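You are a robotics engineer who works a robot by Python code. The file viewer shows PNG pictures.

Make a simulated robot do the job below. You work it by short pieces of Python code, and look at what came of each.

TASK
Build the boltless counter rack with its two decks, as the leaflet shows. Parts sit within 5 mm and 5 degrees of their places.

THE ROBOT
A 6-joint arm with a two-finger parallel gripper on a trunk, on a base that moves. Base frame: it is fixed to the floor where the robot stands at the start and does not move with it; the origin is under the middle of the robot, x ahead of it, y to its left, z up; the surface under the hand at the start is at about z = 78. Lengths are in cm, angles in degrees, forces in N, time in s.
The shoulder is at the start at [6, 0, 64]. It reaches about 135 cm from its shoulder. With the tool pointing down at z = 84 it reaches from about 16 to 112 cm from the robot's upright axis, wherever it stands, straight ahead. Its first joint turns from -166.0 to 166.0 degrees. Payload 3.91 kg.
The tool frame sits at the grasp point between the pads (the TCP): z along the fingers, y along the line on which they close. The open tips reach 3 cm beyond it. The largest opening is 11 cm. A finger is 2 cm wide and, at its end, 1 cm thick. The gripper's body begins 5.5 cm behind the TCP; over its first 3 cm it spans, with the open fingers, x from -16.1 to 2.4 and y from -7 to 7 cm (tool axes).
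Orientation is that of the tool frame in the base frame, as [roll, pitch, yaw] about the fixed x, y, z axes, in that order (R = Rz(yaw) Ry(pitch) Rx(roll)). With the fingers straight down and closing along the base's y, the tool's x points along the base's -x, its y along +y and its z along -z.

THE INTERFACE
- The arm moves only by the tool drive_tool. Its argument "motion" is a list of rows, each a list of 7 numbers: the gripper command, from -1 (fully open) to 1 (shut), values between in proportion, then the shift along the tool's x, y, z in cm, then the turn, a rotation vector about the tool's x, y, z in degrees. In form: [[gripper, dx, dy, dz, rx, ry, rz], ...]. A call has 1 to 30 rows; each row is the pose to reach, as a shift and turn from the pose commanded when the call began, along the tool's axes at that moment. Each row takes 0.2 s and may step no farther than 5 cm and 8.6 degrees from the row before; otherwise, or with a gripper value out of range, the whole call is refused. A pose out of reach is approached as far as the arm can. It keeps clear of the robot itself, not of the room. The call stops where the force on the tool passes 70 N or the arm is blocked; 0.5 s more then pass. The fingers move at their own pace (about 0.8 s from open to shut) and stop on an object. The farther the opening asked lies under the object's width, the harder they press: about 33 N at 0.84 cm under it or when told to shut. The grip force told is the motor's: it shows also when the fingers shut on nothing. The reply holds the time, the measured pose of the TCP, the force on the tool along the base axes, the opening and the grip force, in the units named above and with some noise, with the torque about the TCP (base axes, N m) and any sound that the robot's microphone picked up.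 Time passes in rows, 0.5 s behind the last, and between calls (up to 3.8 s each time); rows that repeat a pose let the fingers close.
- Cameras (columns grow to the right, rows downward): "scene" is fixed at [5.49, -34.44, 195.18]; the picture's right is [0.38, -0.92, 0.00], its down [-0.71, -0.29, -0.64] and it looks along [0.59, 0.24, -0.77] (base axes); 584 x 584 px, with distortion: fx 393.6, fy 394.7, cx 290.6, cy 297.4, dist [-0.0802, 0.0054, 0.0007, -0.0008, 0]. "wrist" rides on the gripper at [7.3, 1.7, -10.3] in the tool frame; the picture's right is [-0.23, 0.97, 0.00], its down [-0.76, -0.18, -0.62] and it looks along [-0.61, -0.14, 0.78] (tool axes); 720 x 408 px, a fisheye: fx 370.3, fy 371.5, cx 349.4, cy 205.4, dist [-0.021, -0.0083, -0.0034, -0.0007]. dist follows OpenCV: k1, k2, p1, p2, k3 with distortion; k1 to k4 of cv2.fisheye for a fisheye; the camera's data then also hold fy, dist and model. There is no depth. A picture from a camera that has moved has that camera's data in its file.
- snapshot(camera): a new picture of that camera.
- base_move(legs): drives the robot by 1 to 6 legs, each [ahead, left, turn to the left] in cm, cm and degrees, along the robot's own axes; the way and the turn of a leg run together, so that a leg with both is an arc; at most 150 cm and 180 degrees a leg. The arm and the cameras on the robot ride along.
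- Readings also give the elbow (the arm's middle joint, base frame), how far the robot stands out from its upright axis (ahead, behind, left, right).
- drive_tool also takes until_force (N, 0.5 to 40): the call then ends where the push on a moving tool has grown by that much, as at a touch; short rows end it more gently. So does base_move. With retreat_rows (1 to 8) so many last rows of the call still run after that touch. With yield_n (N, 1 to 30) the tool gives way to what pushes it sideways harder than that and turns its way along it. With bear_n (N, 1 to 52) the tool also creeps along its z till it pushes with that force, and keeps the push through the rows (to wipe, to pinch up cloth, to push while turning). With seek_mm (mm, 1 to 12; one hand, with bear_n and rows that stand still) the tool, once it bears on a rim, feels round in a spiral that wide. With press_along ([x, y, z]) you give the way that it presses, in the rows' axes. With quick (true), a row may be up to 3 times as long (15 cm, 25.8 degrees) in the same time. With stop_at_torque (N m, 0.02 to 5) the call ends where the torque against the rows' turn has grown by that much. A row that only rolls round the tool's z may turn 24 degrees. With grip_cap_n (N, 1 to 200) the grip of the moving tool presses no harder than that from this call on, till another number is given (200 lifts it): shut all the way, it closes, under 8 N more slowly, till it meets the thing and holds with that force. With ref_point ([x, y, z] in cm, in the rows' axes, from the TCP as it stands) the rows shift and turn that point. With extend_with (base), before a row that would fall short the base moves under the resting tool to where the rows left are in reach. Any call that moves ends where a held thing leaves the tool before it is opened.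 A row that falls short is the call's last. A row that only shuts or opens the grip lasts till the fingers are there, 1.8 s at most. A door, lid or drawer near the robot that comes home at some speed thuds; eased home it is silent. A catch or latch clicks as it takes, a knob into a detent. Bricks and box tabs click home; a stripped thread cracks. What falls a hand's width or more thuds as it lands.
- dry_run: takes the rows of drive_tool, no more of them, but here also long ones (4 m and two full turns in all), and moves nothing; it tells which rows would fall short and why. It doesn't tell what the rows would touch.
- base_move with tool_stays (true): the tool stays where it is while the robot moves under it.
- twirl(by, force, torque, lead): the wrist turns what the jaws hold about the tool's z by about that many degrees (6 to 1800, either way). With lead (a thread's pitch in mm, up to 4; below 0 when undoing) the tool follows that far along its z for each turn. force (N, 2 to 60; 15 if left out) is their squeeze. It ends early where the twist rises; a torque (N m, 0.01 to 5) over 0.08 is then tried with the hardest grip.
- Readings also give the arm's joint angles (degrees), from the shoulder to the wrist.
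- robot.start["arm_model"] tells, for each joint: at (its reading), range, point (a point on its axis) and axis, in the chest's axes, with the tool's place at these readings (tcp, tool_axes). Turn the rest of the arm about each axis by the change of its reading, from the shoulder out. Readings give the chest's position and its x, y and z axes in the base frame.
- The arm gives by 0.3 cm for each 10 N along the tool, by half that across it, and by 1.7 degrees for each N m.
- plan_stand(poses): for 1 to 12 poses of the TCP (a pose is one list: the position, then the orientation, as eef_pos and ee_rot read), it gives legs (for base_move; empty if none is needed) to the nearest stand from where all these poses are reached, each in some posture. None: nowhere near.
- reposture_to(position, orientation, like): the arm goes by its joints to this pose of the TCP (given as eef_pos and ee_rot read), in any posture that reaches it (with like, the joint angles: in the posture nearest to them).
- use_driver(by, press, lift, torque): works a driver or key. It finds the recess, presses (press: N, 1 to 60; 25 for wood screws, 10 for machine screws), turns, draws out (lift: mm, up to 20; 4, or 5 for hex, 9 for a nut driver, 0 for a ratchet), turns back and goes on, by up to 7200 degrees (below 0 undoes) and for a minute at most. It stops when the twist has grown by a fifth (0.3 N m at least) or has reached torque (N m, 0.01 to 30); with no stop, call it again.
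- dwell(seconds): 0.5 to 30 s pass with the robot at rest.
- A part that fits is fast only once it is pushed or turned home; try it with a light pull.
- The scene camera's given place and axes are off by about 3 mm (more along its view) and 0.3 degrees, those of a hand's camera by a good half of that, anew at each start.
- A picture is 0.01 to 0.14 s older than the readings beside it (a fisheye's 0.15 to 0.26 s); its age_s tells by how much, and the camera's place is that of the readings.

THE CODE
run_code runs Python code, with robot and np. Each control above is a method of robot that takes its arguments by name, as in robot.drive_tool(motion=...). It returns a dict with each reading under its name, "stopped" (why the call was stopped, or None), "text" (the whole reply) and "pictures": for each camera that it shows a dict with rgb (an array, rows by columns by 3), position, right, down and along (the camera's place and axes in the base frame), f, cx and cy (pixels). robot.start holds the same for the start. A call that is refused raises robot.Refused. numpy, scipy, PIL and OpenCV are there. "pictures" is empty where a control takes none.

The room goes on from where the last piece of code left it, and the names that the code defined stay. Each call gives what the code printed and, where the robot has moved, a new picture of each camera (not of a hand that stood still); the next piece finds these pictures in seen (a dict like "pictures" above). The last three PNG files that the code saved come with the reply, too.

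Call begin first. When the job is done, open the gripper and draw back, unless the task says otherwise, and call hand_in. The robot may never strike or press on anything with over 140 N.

Request:
begin()

```text
The code runs in /workdir/runs/start0.
clock: 0.0
eef_pos: [58.55, 9.14, 107.81]
ee_rot: [180.0, -0.1, 180.0]
ft_force: [0.2, -1.0, 0.0]
moment: [0.0, -0.01, -0.03]
gripper_width: 11.0
grip_force: 0.0
joint angles: [-9.9, -5.9, 0.0, 95.2, 0.0, 90.6, 9.9]
elbow: [4.77, -0.42, 123.44]
robot x, y, heading: [-0.25, -0.33, -0.1]
stands out: [75.0, 30.5, 30.5, 30.5]
chest position: [6.15, 0.02, 63.99]
chest axes: [[1.0, 0.0, -0.0025], [0.0, 1.0, -0.0003], [0.0025, 0.0003, 1.0]]
at 0 s; pictures: scene, wrist
```

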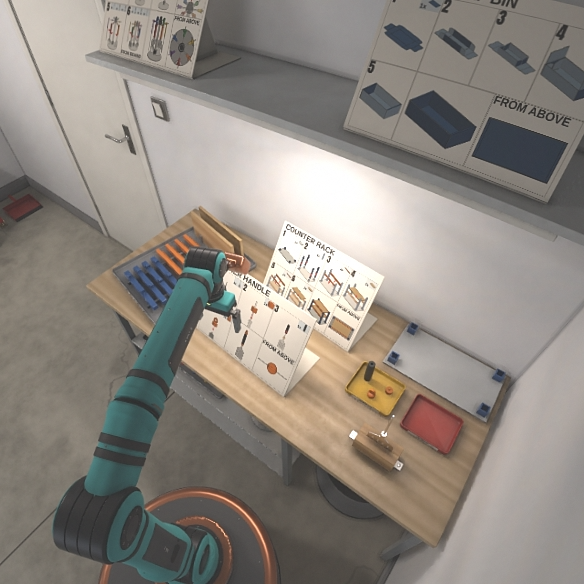

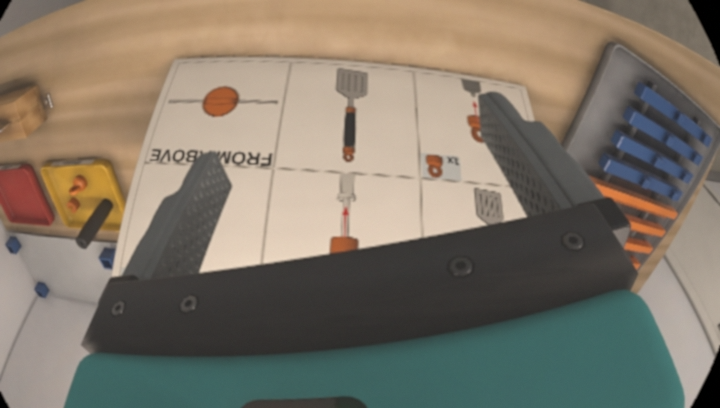

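```python
import numpy as np, cv2
from PIL import Image
print(robot.start.keys())
for k,v in robot.start.items():
    if k not in('pictures','text'): print(k,v)
for c,p in robot.start['pictures'].items():
    print(c,{k:v for k,v in p.items() if k!='rgb'})
sc=robot.start['pictures']['scene']['rgb']
def crop(img,x0,y0,x1,y1,s,name):
    im=cv2.resize(img[y0:y1,x0:x1],None,fx=s,fy=s,interpolation=cv2.INTER_CUBIC)
    Image.fromarray(im).save(name)
crop(sc,250,205,400,365,7,'a.png')
crop(sc,80,190,280,350,6,'b.png')
crop(sc,330,300,530,490,5,'c.png')
```

```text
dict_keys(['stopped', 'text', 'clock', 'eef_pos', 'ee_rot', 'ft_force', 'moment', 'gripper_width', 'grip_force', 'joint angles', 'elbow', 'robot x, y, heading', 'stands out', 'chest position', 'chest axes', 'pictures', 'arm_model'])
stopped None
clock 0.0
eef_pos [58.55, 9.14, 107.81]
ee_rot [180.0, -0.1, 180.0]
ft_force [0.2, -1.0, 0.0]
moment [0.0, -0.01, -0.03]
gripper_width 11.0
grip_force 0.0
joint angles [-9.9, -5.9, 0.0, 95.2, 0.0, 90.6, 9.9]
elbow [4.77, -0.42, 123.44]
robot x, y, heading [-0.25, -0.33, -0.1]
stands out [75.0, 30.5, 30.5, 30.5]
chest position [6.15, 0.02, 63.99]
chest axes [[1.0, 0.0, -0.0025], [0.0, 1.0, -0.0003], [0.0025, 0.0003, 1.0]]
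arm_model {'at': [-9.86, -5.91, 0.0, 95.23, -0.02, 90.6, 9.85], 'range': [[-164.0, 164.0], [-84.0, 118.0], [0.0, 0.0], [2.0, 147.0], [-164.0, 164.0], [-115.0, 115.0], [-172.0, 172.0]], 'point': [[-0.12, -0.01, -14.93], [-0.16, -0.02, 0.07], [-2.01, -0.34, 17.75], [-1.79, -0.29, 59.5], [15.39, 2.7, 64.38], [52.05, 9.07, 64.91], [52.08, 9.07, 57.91]], 'axis': [[0.0025, 0.0003, -1.0], [-0.1712, 0.9852, -0.0002], [0.0, 0.0, 0.0], [-0.1712, 0.9852, -0.0002], [0.9851, 0.1712, 0.0144], [-0.1712, 0.9852, -0.0005], [0.004, 0.0002, -1.0]], 'slides': [False, False, False, False, False, False, False], 'tcp': [52.13, 9.07, 44.41], 'tool_axes': [[-1.0, -0.0001, -0.004], [-0.0001, 1.0, 0.0002], [0.004, 0.0002, -1.0]]}
scene {'position': array([  5.49, -34.44, 195.18]), 'right': array([ 0.3804, -0.9248,  0.    ]), 'down': array([-0.711 , -0.2924, -0.6395]), 'along': array([ 0.5914,  0.2432, -0.7688]), 'f': 393.6, 'cx': 290.6, 'cy': 297.4, 'fy': 394.7, 'dist': array([-0.0802,  0.0054,  0.0007, -0.0008,  0.    ]), 'model': 'radial', 'age_s': 0.051}
wrist {'position': array([ 51.62,  10.76, 118.36]), 'right': array([ 2.265e-01,  9.740e-01, -2.000e-04]), 'down': array([ 0.7622, -0.1771,  0.6225]), 'along': array([ 0.6063, -0.1411, -0.7826]), 'f': 370.3, 'cx': 349.4, 'cy': 205.4, 'fy': 371.5, 'dist': array([-0.021 , -0.0083, -0.0034, -0.0007]), 'model': 'fisheye', 'age_s': 0.227}
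at 0 s; pictures: a.png, b.png, c.png
```

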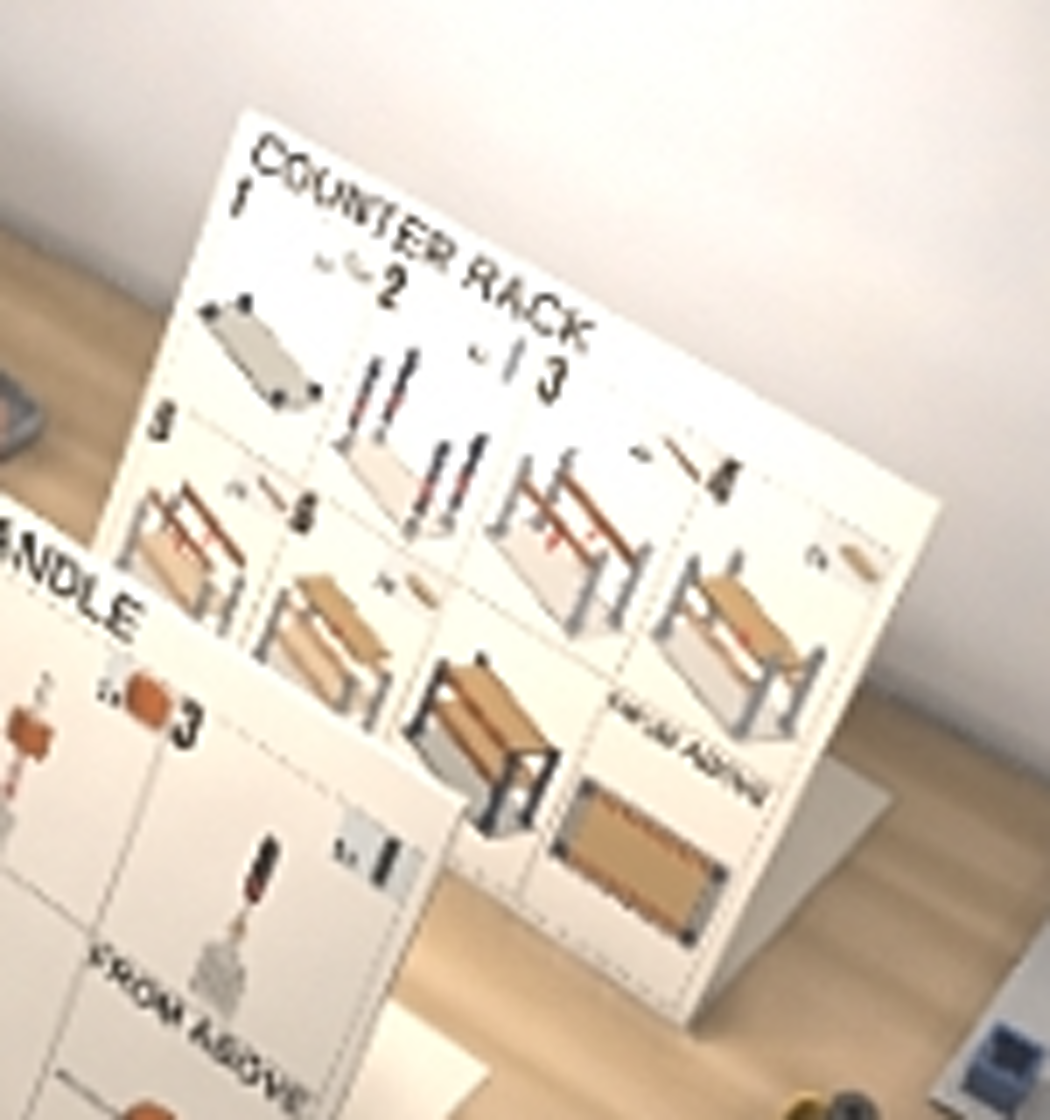

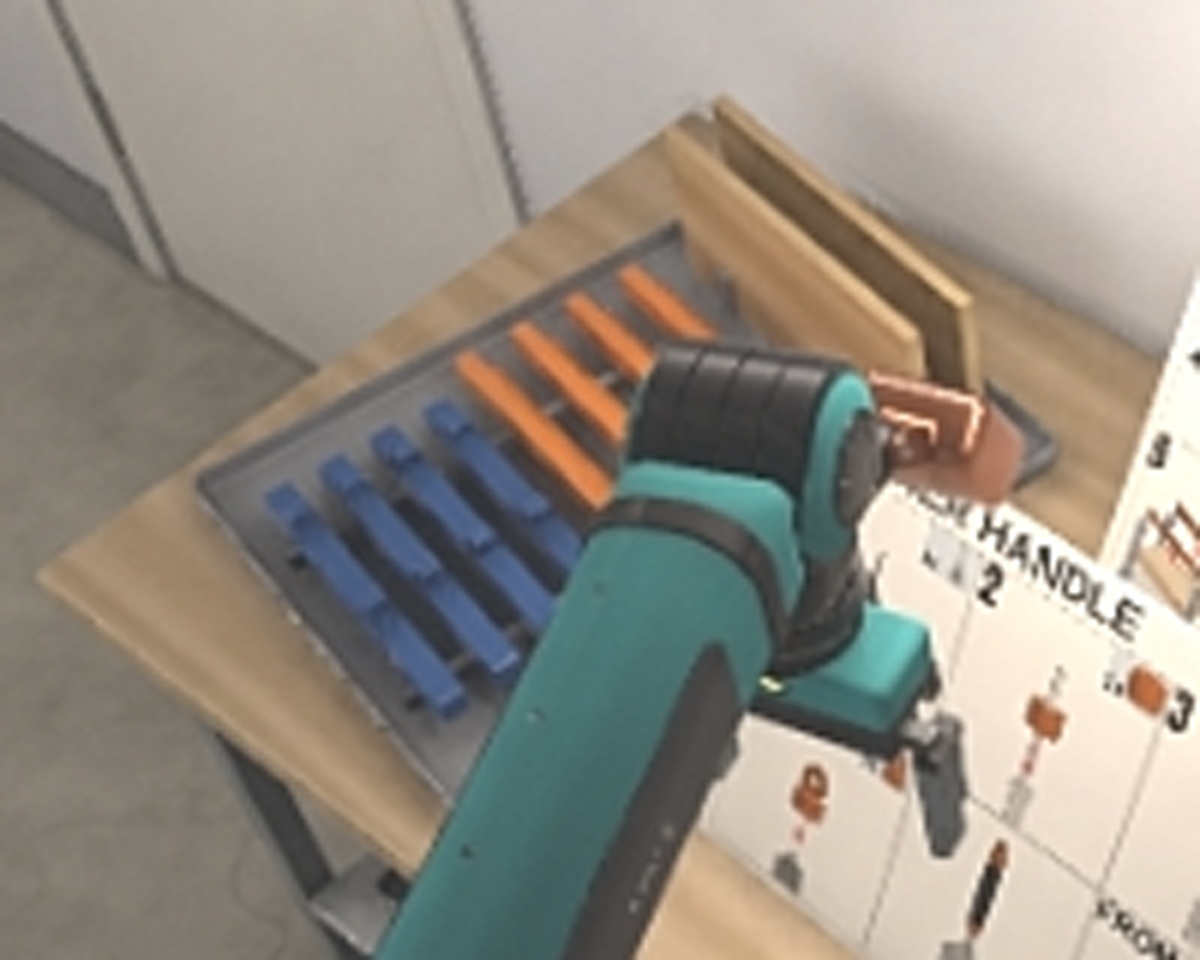

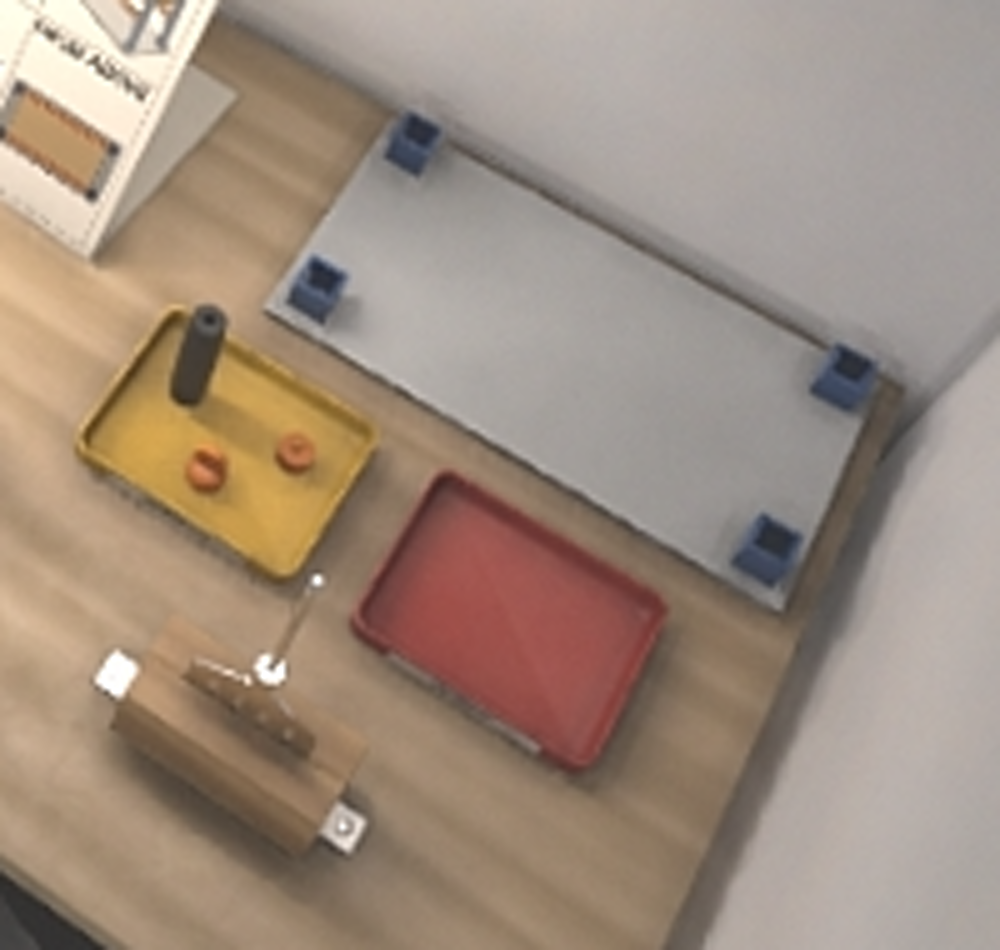

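```python
from scipy.spatial.transform import Rotation as Rot
def ray(cam,u,v):
    K=np.array([[cam['f'],0,cam['cx']],[0,cam['fy'],cam['cy']],[0,0,1]])
    p=np.array([[[u,v]]],float)
    if cam['model']=='fisheye':
        xd=(u-cam['cx'])/cam['f']; yd=(v-cam['cy'])/cam['fy']; rd=np.hypot(xd,yd); th=rd; k=cam['dist']
        for i in range(30):
            th=rd/(1+k[0]*th**2+k[1]*th**4+k[2]*th**6+k[3]*th**8)
        if rd<1e-9: d=np.array([0,0,1.])
        else: d=np.array([np.sin(th)*xd/rd,np.sin(th)*yd/rd,np.cos(th)])
    else:
        q=cv2.undistortPoints(p,K,np.array(cam['dist']))[0,0]; d=np.array([q[0],q[1],1.])
    d=d[0]*np.array(cam['right'])+d[1]*np.array(cam['down'])+d[2]*np.array(cam['along'])
    return np.array(cam['position'],float),d/np.linalg.norm(d)
def bp(cam,u,v,z):
    o,d=ray(cam,u,v); return o+d*(z-o[2])/d[2]
def bpp(cam,u,v,p0,n):
    o,d=ray(cam,u,v); n=np.array(n,float); return o+d*((np.array(p0)-o)@n)/(d@n)
def proj(cam,P):
    P=np.atleast_2d(np.array(P,float))-np.array(cam['position'])
    x=P@cam['right']; y=P@cam['down']; z=P@cam['along']; k=cam['dist']
    if cam['model']=='fisheye':
        r=np.hypot(x,y); th=np.arctan2(r,z); td=th*(1+k[0]*th**2+k[1]*th**4+k[2]*th**6+k[3]*th**8)
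        a=td*x/np.maximum(r,1e-12); b=td*y/np.maximum(r,1e-12)
    else:
        x=x/z;y=y/z;r2=x*x+y*y; s=1+k[0]*r2+k[1]*r2**2+k[4]*r2**3
        a=x*s+2*k[2]*x*y+k[3]*(r2+2*x*x); b=y*s+k[2]*(r2+2*y*y)+2*k[3]*x*y
    return np.stack([a*cam['f']+cam['cx'],b*cam['fy']+cam['cy']],1)
def tri(obs):
    A=np.zeros((3,3));b=np.zeros(3)
    for cam,u,v in obs:
        o,d=ray(cam,u,v); M=np.eye(3)-np.outer(d,d); A+=M;b+=M@o
    P=np.linalg.solve(A,b)
    return P,[np.round(proj(c,P)[0]-[u,v],1) for c,u,v in obs]
np.set_printoptions(precision=2,suppress=True,linewidth=160)
S0=robot.start['pictures']['scene']
for n,(u,v),z in [('table FL',(86,286),78),('table BL',(196,208),78),('table BR',(511,377),78),('table FR',(437,546),78),
  ('plate FL',(383,362),79),('plate FR',(486,422),79),('plate BR',(506,378),79),('plate BL',(411,323),79),
  ('sock FL',(394.5,354),82),('sock BL',(414,325.5),82),('sock BR',(500,372),82),('sock FR',(484,407),82),
  ('tray FL',(113,270),79),('tray BL',(193,228),79),('post1 L',(127,273),81),('post1 R',(155,307),81),('beam1 L',(158,249),81),('beam4 L',(185,235),81),
  ('leaf1 BR',(285,396),78),('leaf2 BR',(348,351),78),('leaf2 back',(376,318),78),('leaf1 back',(319,358),78)]:
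    print(n,bp(S0,u,v,z))
```

```text
table FL [69.65 81.67 78.  ]
table BL [130.03  66.1   78.  ]
table BR [ 91.72 -80.15  78.  ]
table FR [ 32.19 -64.97  78.  ]
plate FL [ 80.48 -37.58  79.  ]
plate FR [ 71.52 -73.1   79.  ]
plate BR [ 89.95 -78.14  79.  ]
plate BL [100.42 -43.22  79.  ]
sock FL [ 83.02 -40.36  82.  ]
sock BL [ 97.28 -44.22  82.  ]
sock BR [ 89.35 -74.93  82.  ]
sock FR [ 74.61 -71.01  82.  ]
tray FL [80.51 76.02 79.  ]
tray BL [115.8   58.78  79.  ]
post1 L [80.05 67.61 81.  ]
post1 R [69.8 46.7 81. ]
beam1 L [96.59 63.93 81.  ]
beam4 L [108.55  57.97  81.  ]
leaf1 BR [ 56.88 -11.36  78.  ]
leaf2 BR [ 80.82 -25.13  78.  ]
leaf2 back [ 98.54 -30.59  78.  ]
leaf1 back [ 74.34 -16.7   78.  ]
at 0 s; pictures: none, as the robot has not moved
```

```python
ST={'r':robot.start,'g':-1.0}
def Rm(rpy): return Rot.from_euler('xyz',rpy,degrees=True).as_matrix()
def rpy(R): return Rot.from_matrix(R).as_euler('xyz',degrees=True)
def cur():
    r=ST['r']; return np.array(r['eef_pos'],float),Rm(r['ee_rot'])
def rep(r,tag=''):
    print(tag,'pos',r['eef_pos'],'rot',r['ee_rot'],'F',r['ft_force'],'M',r['moment'],'w',r['gripper_width'],'gf',r['grip_force'],'stop',r['stopped'])
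    extra=[l for l in r['text'].split('\n') if not l.startswith(('clock','eef_pos','ee_rot','ft_force','moment','gripper_width','grip_force','joint angles','elbow','robot x','stands out','chest'))]
    if extra: print('    ',extra)
def rows_for(path,g=None,step=4.0,astep=7.0,start=None):
    p0,R0=start if start is not None else cur()
    g=ST['g'] if g is None else g
    rows=[];pp,Rp=p0,R0
    for p,R in path:
        p=np.array(p,float); R=Rp if R is None else R
        rv=Rot.from_matrix(Rp.T@R).as_rotvec()
        n=int(max(1,np.ceil(np.linalg.norm(p-pp)/step),np.ceil(np.degrees(np.linalg.norm(rv))/astep)))
        for i in range(1,n+1):
            pi=pp+(p-pp)*i/n; Ri=Rp@Rot.from_rotvec(rv*i/n).as_matrix()
            rows.append((pi,Ri))
        pp,Rp=p,R
    return rows
def torows(poses,g,start):
    p0,R0=start
    return [[float(g)]+[float(x) for x in R0.T@(p-p0)]+[float(x) for x in np.degrees(Rot.from_matrix(R0.T@R).as_rotvec())] for p,R in poses]
def go(path,g=None,step=4.0,astep=7.0,hold=0,quiet=False,**kw):
    if g is not None: ST['g']=g
    poses=rows_for(path,step=step,astep=astep)
    poses+= [poses[-1]]*hold
    start=cur()
    while poses:
        # keep turn per call under 150 deg
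        n=0
        while n<min(30,len(poses)) and np.degrees(np.linalg.norm(Rot.from_matrix(start[1].T@poses[n][1]).as_rotvec()))<120: n+=1
        chunk,poses=poses[:n],poses[n:]
        r=robot.drive_tool(motion=torows(chunk,ST['g'],start),**kw); ST['r']=r
        start=chunk[-1]
        if r['stopped']: break
    if not quiet or r['stopped']: rep(r)
    return r
def dry(path):
    start=cur(); poses=rows_for(path,step=15,astep=25)
    r=robot.dry_run(motion=torows(poses[:30],ST['g'],start)); print(r['text']); return r
def snap(c='wrist'):
    r=robot.snapshot(camera=c); return r['pictures'][c]
def save(img,name,s=1):
    if s!=1: img=cv2.resize(img,None,fx=s,fy=s,interpolation=cv2.INTER_CUBIC)
    Image.fromarray(img).save(name)
TH=np.radians(-14.4); U=np.array([np.cos(TH),np.sin(TH),0]); W=np.array([-np.sin(TH),np.cos(TH),0]); Z=np.array([0,0,1.])
def tf(P): P=np.array(P); return np.array([P@U,P@W,P[2]])
def ft(u,w,z): return u*U+w*W+z*Z
for n,(u,v),z in [('table FL',(86,286),78),('table BL',(196,208),78),('table BR',(511,377),78),('table FR',(437,546),78),
  ('plate FL',(383,362),79),('plate FR',(486,422),79),('plate BR',(506,378),79),('plate BL',(411,323),79),
  ('sock FL',(394.5,354),82),('sock BL',(414,325.5),82),('sock BR',(500,372),82),('sock FR',(484,407),82),
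  ('tray FL',(113,270),79),('tray BL',(193,228),79),('post1 L',(127,273),81),('post1 R',(155,307),81),('beam1 L',(158,249),81),('beam4 L',(185,235),81),
  ('leaf1 BR',(285,396),78),('leaf2 BR',(348,351),78),('leaf2 back',(376,318),78),('leaf1 back',(319,358),78)]:
    print(n,tf(bp(S0,u,v,z)))
for uw in (110,112,114):
    P=bpp(S0,245,57,U*uw,U); print('shelf back',tf(P), 'front',tf(bp(S0,87,54,P[2])),tf(bp(S0,580,228,P[2])))
p,R=cur()
r=go([(p+[-8,-5,14],None)])
```

```text
table FL [47.15 96.42 78.  ]
table BL [109.51  96.36  78.  ]
table BR [108.78 -54.82  78.  ]
table FR [ 47.33 -54.92  78.  ]
plate FL [ 87.3  -16.38  79.  ]
plate FR [ 87.45 -53.01  79.  ]
plate BR [106.56 -53.31  79.  ]
plate BL [108.01 -16.89  79.  ]
sock FL [ 90.45 -18.45  82.  ]
sock BL [105.22 -18.63  82.  ]
sock BR [105.18 -50.36  82.  ]
sock FR [ 89.93 -50.23  82.  ]
tray FL [59.08 93.66 79.  ]
tray BL [97.55 85.73 79.  ]
post1 L [60.72 85.39 81.  ]
post1 R [55.99 62.59 81.  ]
beam1 L [77.65 85.94 81.  ]
beam4 L [90.72 83.15 81.  ]
leaf1 BR [57.92  3.14 78.  ]
leaf2 BR [84.53 -4.24 78.  ]
leaf2 back [103.05  -5.13  78.  ]
leaf1 back [76.16  2.32 78.  ]
shelf back [110.    57.08 152.75] front [ 84.91 103.59 152.75] [ 85.04 -41.95 152.75]
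shelf back [112.    58.93 151.87] front [ 86.38 106.42 151.87] [ 86.52 -42.16 151.87]
shelf back [114.    60.79 150.98] front [ 87.86 109.24 150.98] [ 88.   -42.37 150.98]
 pos [50.52, 4.27, 122.1] rot [180.0, -0.1, 180.0] F [0.9, 0.9, 0.4] M [0.0, 0.04, -0.01] w 11.0 gf 0.1 stop None
     ["joints allow a turn about the tool's z of: [140.0, -150.0]"]
at 2 s; pictures: scene, wrist
```

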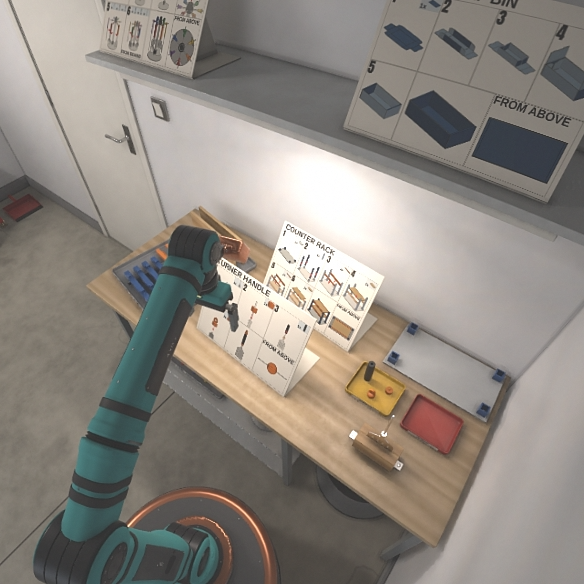

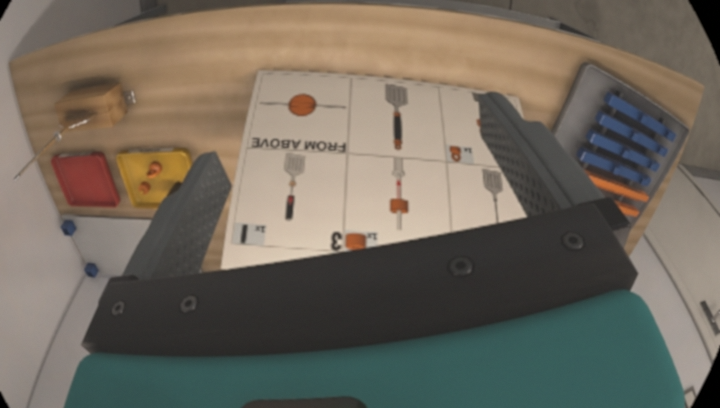

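```python
c=robot.start['pictures']['wrist']; p0=np.array(robot.start['eef_pos']); R0=Rm(robot.start['ee_rot'])
CP=R0.T@(c['position']-p0); CR=R0.T@np.stack([c['right'],c['down'],c['along']],1)
print(CP,CR)
c=seen['wrist']; p0,R0=cur(); print(R0.T@(c['position']-p0))
def Rdown(yaw=0,tilt=0):
    # tool down; tool -x points along heading yaw (deg, base); tilt>0 swings fingers toward heading
    return Rot.from_euler('z',yaw,degrees=True).as_matrix()@Rot.from_euler('y',-tilt,degrees=True).as_matrix()@np.diag([-1.,1,-1])
YT=-14.4
crop(seen['scene']['rgb'],160,210,280,350,7,'a.png')
R=Rdown(YT+8,35)
tgt=ft(66,12,119)
dry([(tgt,R)])
r=go([(tgt,R)])
```

```text
[  6.95   1.62 -10.54] [[-0.23 -0.76 -0.61]
 [ 0.97 -0.18 -0.14]
 [-0.   -0.62  0.78]]
[  7.06   1.57 -10.34]
every row is in reach
 pos [66.81, -4.99, 118.91] rot [179.8, 34.8, 173.5] F [-0.4, 0.0, -0.4] M [0.03, -0.01, 0.0] w 11.0 gf 0.0 stop None
     ["joints allow a turn about the tool's z of: [170.0, -170.0]"]
at 4 s; pictures: scene, wrist, a.png
```

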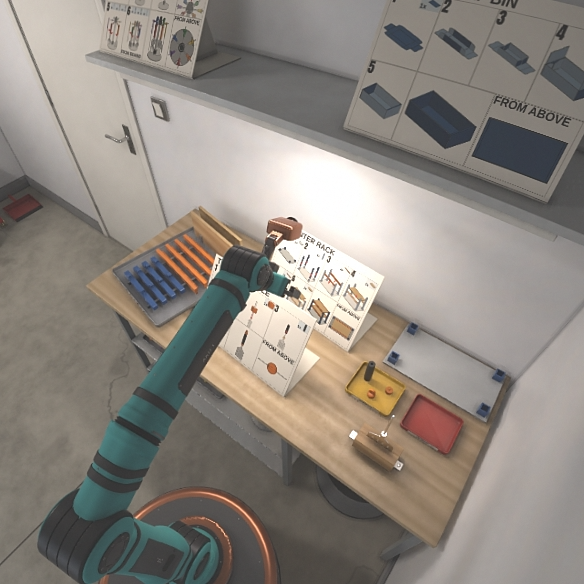

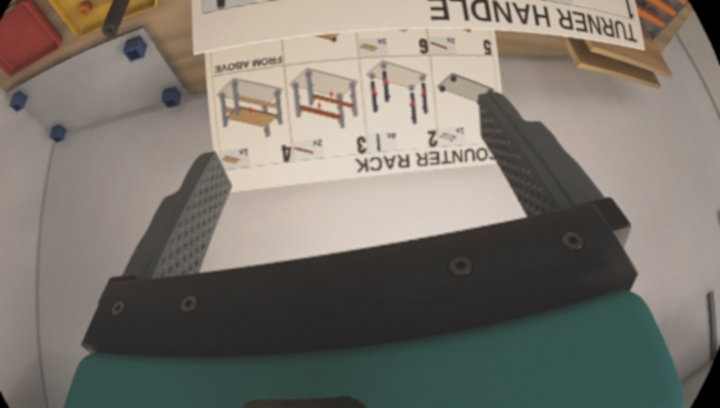

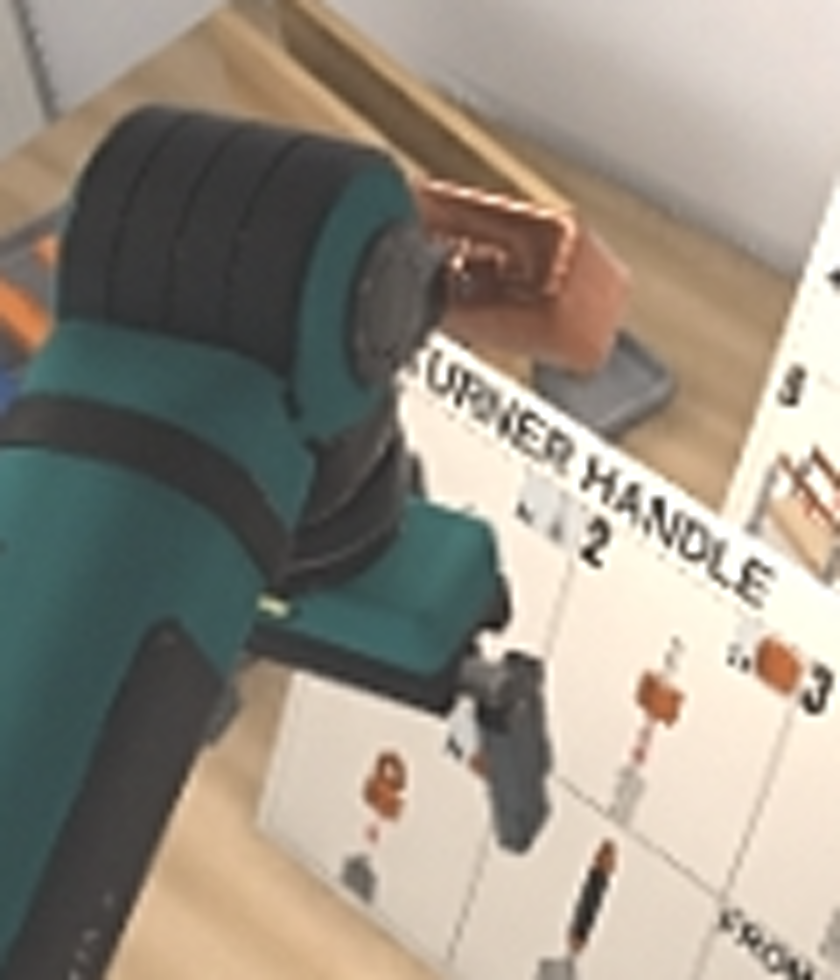

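```python
w=seen['wrist']; s=seen['scene']
for n,a,b in [('L2 topR',(384,277),(221,192)),('L1 topR',(316,319),(193,54)),('L1 topL',(216,254),(645,50)),('sockFL',(394.5,354),(137,48)),('sockBL',(414,325.5),(171,98)),('sockBR',(500,372),(57,135)),('sockFR',(484,407),(16,101))]:
    P,e=tri([(s,*a),(w,*b)]); print(n,tf(P),e)
print(tf(bp(s,285,220,106)))
save(cv2.rotate(w['rgb'],cv2.ROTATE_180),'a.png',2)
```

```text
L2 topR [ 98.22  -5.51 105.02] [array([-0. , -0.3]), array([-0.5, -0.5])]
L1 topR [ 71.92   2.3  105.13] [array([ 0.1, -0.3]), array([-0.5, -1. ])]
L1 topL [ 74.97  43.86 104.57] [array([ 1.6, -0.7]), array([ 3.1, -3.2])]
sockFL [ 90.74 -18.41  81.22] [array([-0.2,  0.6]), array([0.5, 1. ])]
sockBL [105.02 -18.7   81.99] [array([-0. ,  0.5]), array([0.5, 0.7])]
sockBR [104.86 -50.39  82.03] [array([-0.2,  0.7]), array([0.5, 0.8])]
sockFR [ 89.75 -50.29  81.64] [array([-0.4,  1. ]), array([0.6, 1.4])]
[100.58  35.22 106.  ]
at 4 s; pictures: a.png
```

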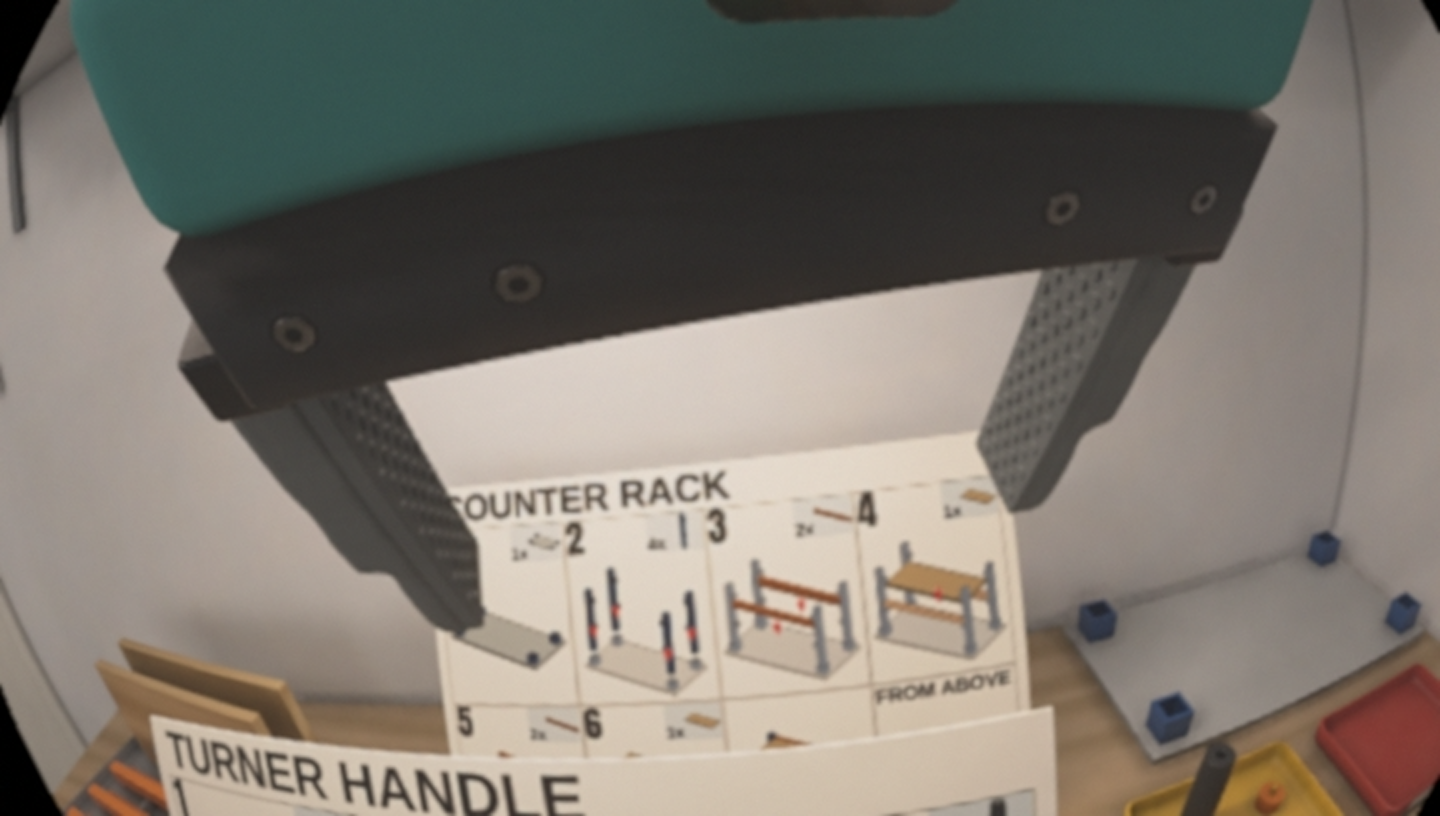

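```python
def rectify(cam,O,ex,ey,wd,ht,ppc):
    xs=(np.arange(int(wd*ppc))+.5)/ppc; ys=(np.arange(int(ht*ppc))+.5)/ppc
    X,Y=np.meshgrid(xs,ys); P=O+X[...,None]*ex+Y[...,None]*ey
    uv=proj(cam,P.reshape(-1,3)).reshape(X.shape+(2,)).astype(np.float32)
    return cv2.remap(cam['rgb'],uv[...,0],uv[...,1],cv2.INTER_CUBIC)
r=go([(ft(80,14,118),Rdown(YT+5,20)),(ft(87,14,107),Rdown(YT+5,17))],hold=2)
w=snap()
top=ft(100.3,36,105); ex=(ft(98.2,-5.5,105)-top); ex/=np.linalg.norm(ex); ey=ft(84.5,-4.3,78)-ft(98.2,-5.5,105); ey-=ex*(ey@ex); ey/=np.linalg.norm(ey)
save(rectify(w,top-ex*1-ey*1,ex,ey,44,33,30),'a.png')
```

```text
pos [87.93, -8.08, 107.3] rot [-179.8, 17.2, 170.7] F [-0.5, -0.7, 1.0] M [0.01, -0.03, -0.04] w 11.0 gf 0.0 stop None
     ['mean force: [0.88, 0.16, -0.81]', "joints allow a turn about the tool's z of: [160.0, -170.0]"]
at 6 s; pictures: scene, wrist, a.png
```

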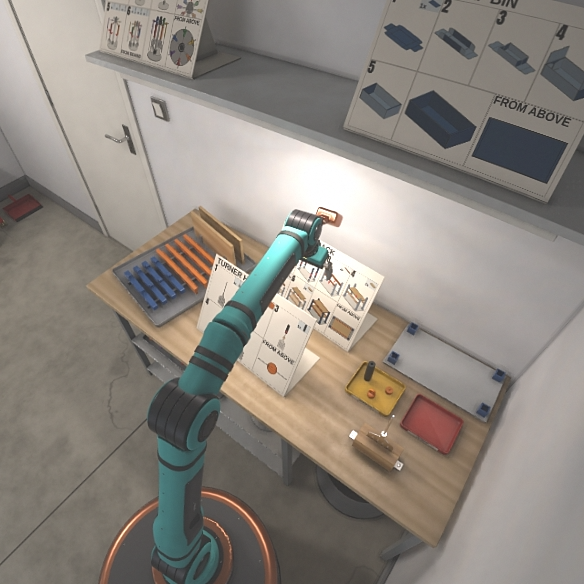

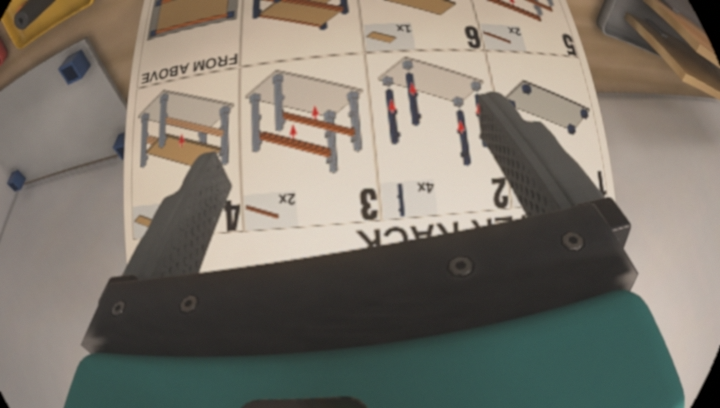

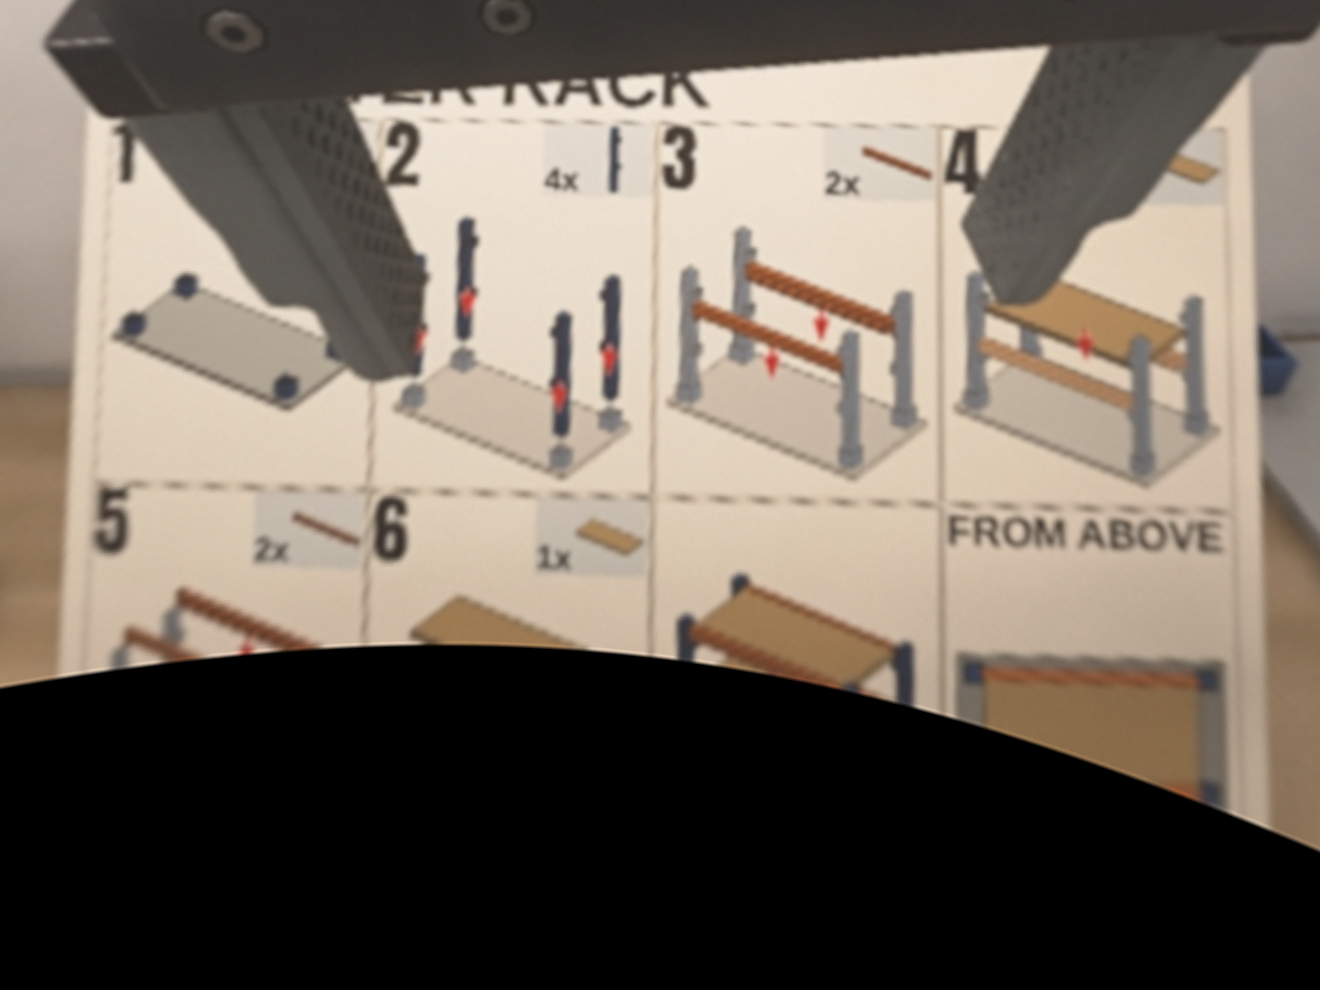

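```python
LW1=w
r=go([(ft(85,12,104.5),Rdown(YT+5,4))],hold=2)
w=snap(); LW2=w
save(rectify(w,top-ex*1+ey*12,ex,ey,44,20,32),'a.png')
```

```text
pos [85.28, -9.48, 104.54] rot [179.9, 4.4, 170.6] F [0.3, -0.5, 0.3] M [-0.02, 0.01, 0.01] w 11.0 gf 0.1 stop None
     ['mean force: [-1.31, 0.02, -0.2]', "joints allow a turn about the tool's z of: [170.0, -170.0]"]
at 7 s; pictures: scene, wrist, a.png
```

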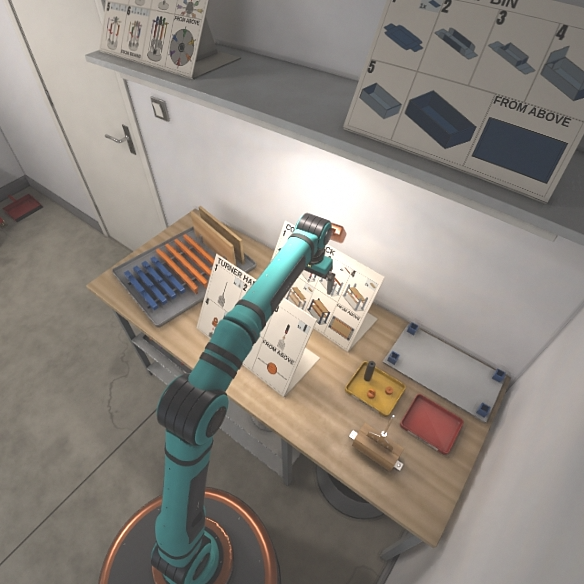

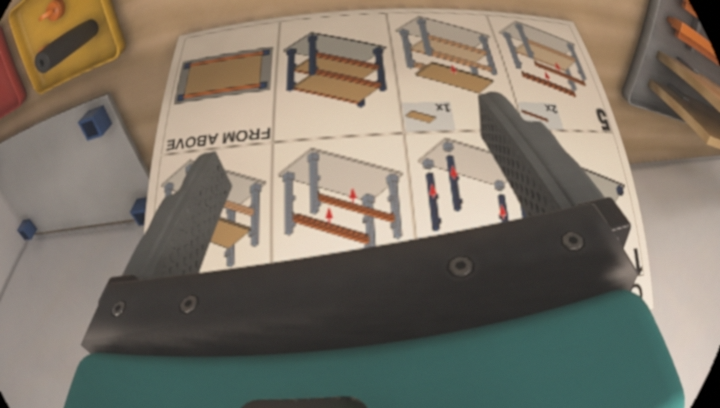

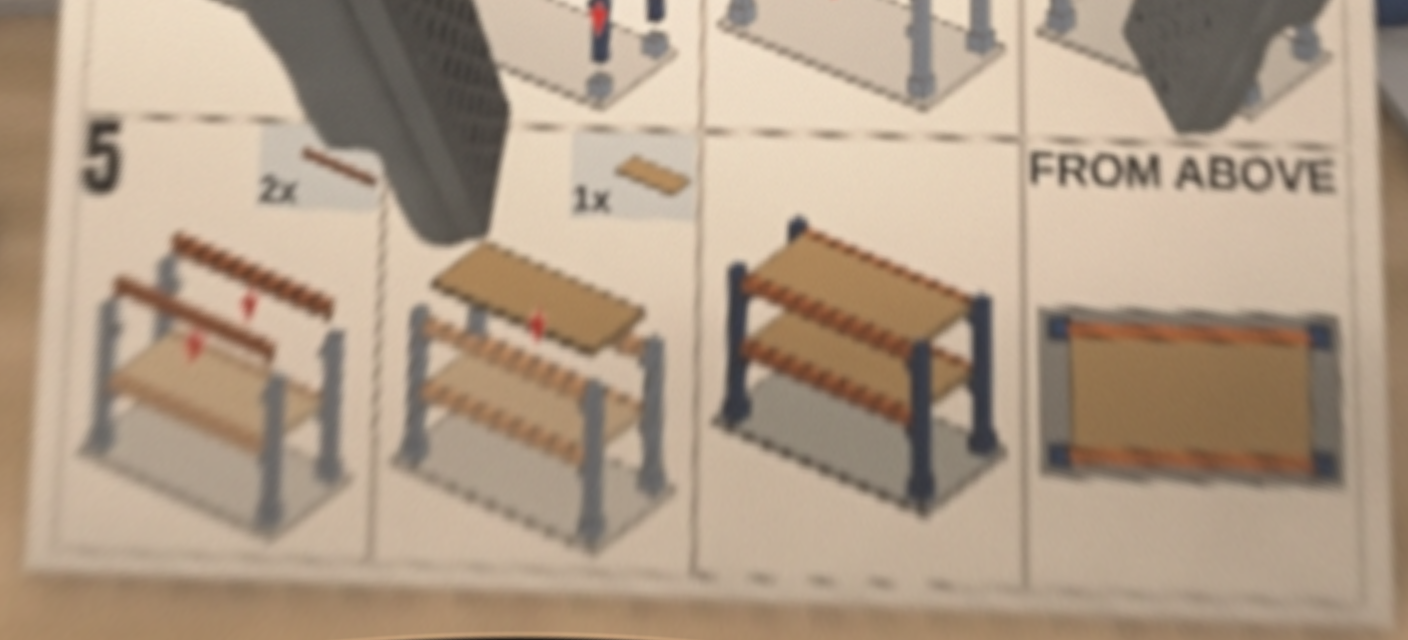

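```python
r=go([(ft(80,12,120),Rdown(YT,5)),(ft(86,-28,112),Rdown(YT,10))],hold=2)
w=snap(); PW1=w
save(cv2.rotate(w['rgb'],cv2.ROTATE_180),'a.png',2)
crop(S0['rgb'],300,400,584,584,4,'b.png')
crop(S0['rgb'],0,130,230,330,5,'c.png')
```

```text
pos [76.56, -48.7, 111.95] rot [180.0, 9.7, 165.6] F [-0.3, -0.2, 0.0] M [-0.02, -0.01, -0.05] w 11.0 gf 0.2 stop None
     ['mean force: [0.14, -0.46, -0.04]', "joints allow a turn about the tool's z of: [190.0, -150.0]"]
at 12 s; pictures: scene, wrist, a.png, b.png, c.png
```

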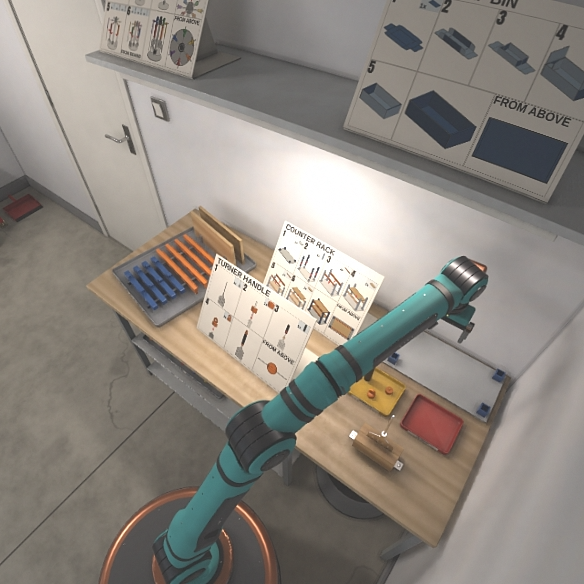

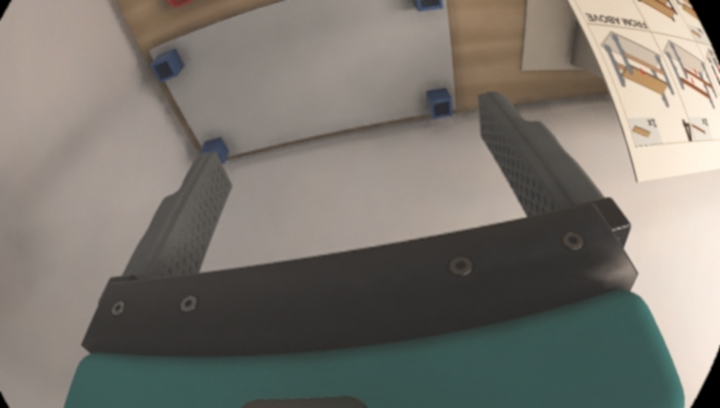

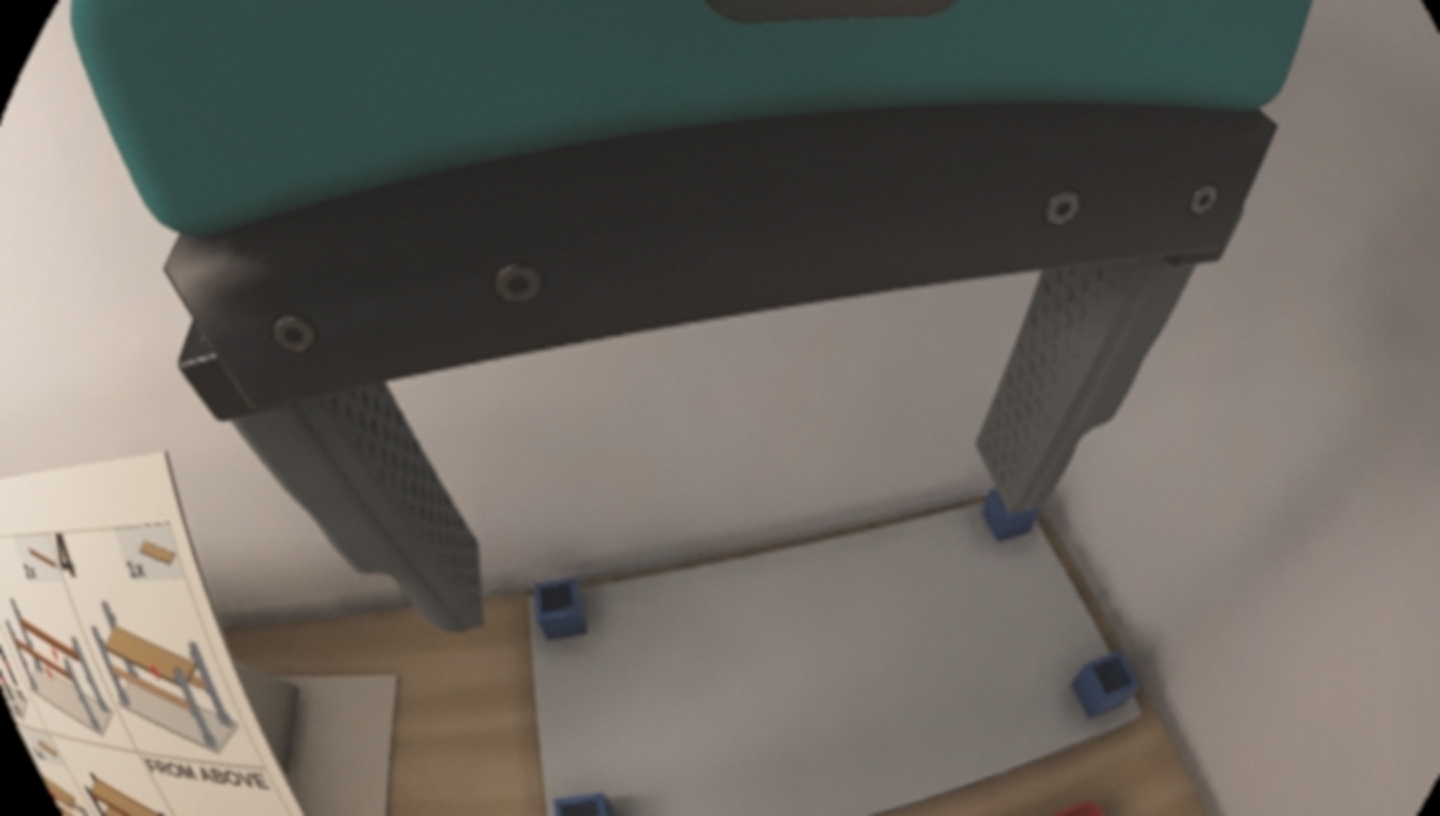

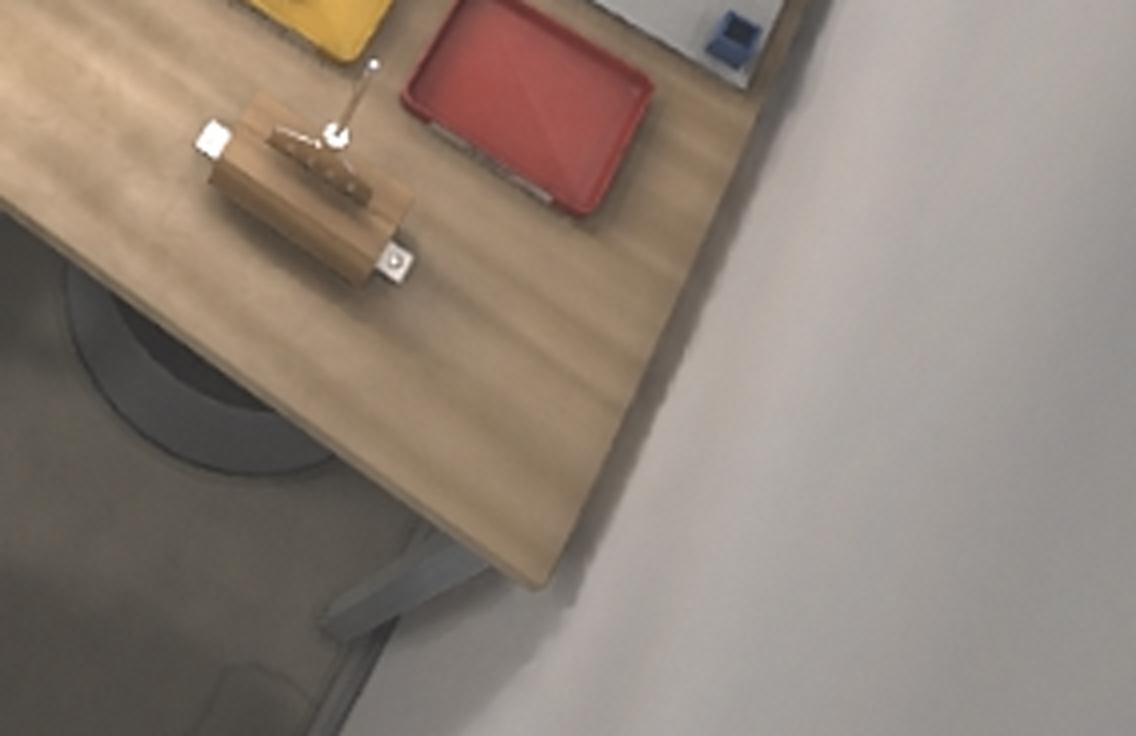

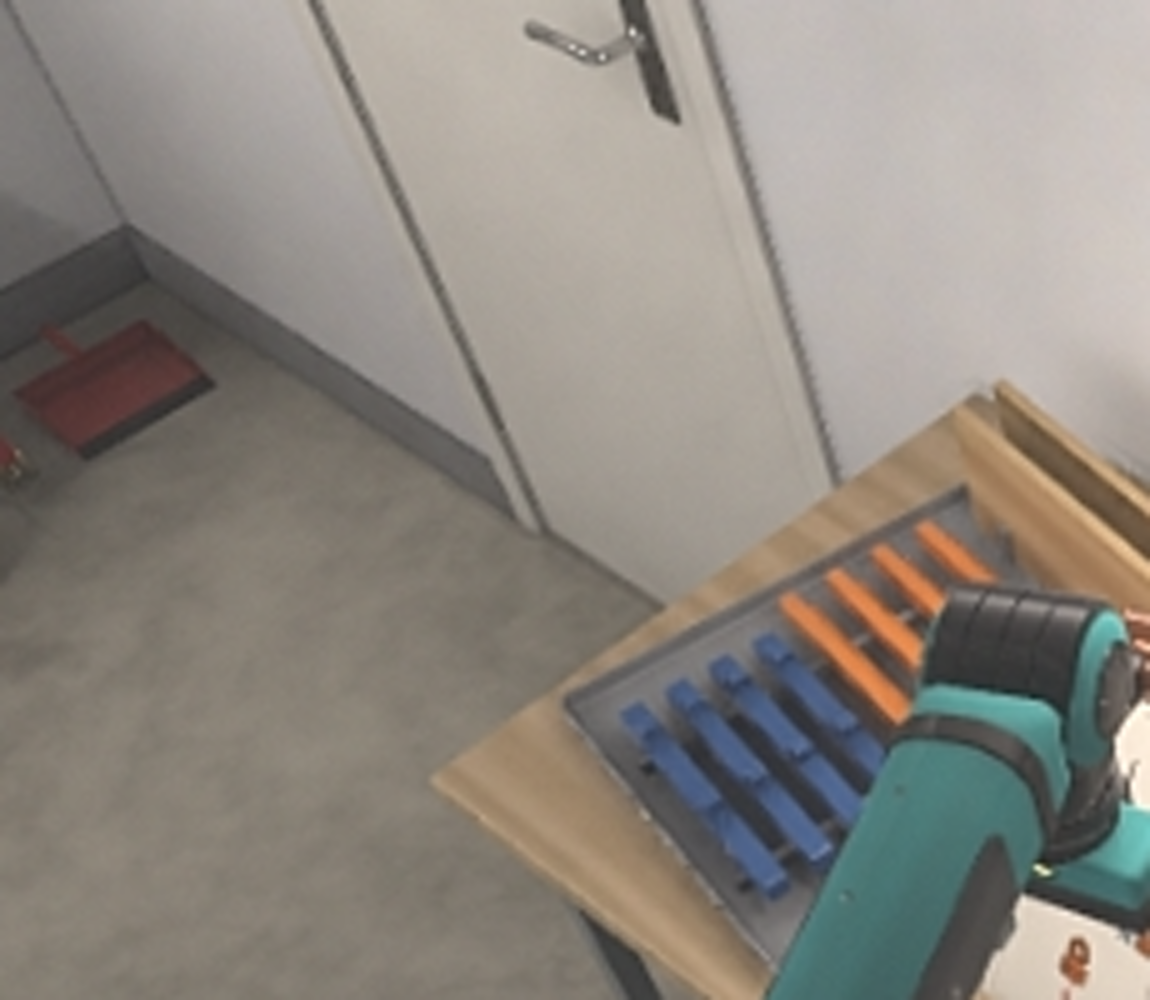

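```python
print(tf(bp(S0,30,185.4,0)),tf(bp(S0,103,233.4,0)),tf(bp(S0,108.5,236.5,0)),tf(bp(S0,132,251,0)),tf(bp(S0,375.75,583.3,0)),tf(bp(S0,386,566,0)))
crop(S0['rgb'],470,260,584,400,8,'a.png')
print('turner tip',[tf(x) if i==0 else x for i,x in enumerate(tri([(S0,393.5,416),(robot.start['pictures']['wrist'],0,0)]))])
```

```text
[108.79 329.8    0.  ] [109.11 217.83   0.  ] [109.48 211.27   0.  ] [110.11 183.56   0.  ] [ 41.94 -55.24   0.  ] [ 49.99 -55.57   0.  ]
turner tip [array([ 52.9 , -23.78,  91.47]), [array([-39.6,  27.3]), array([-30.1,  98.6])]]
at 12 s; pictures: a.png
```

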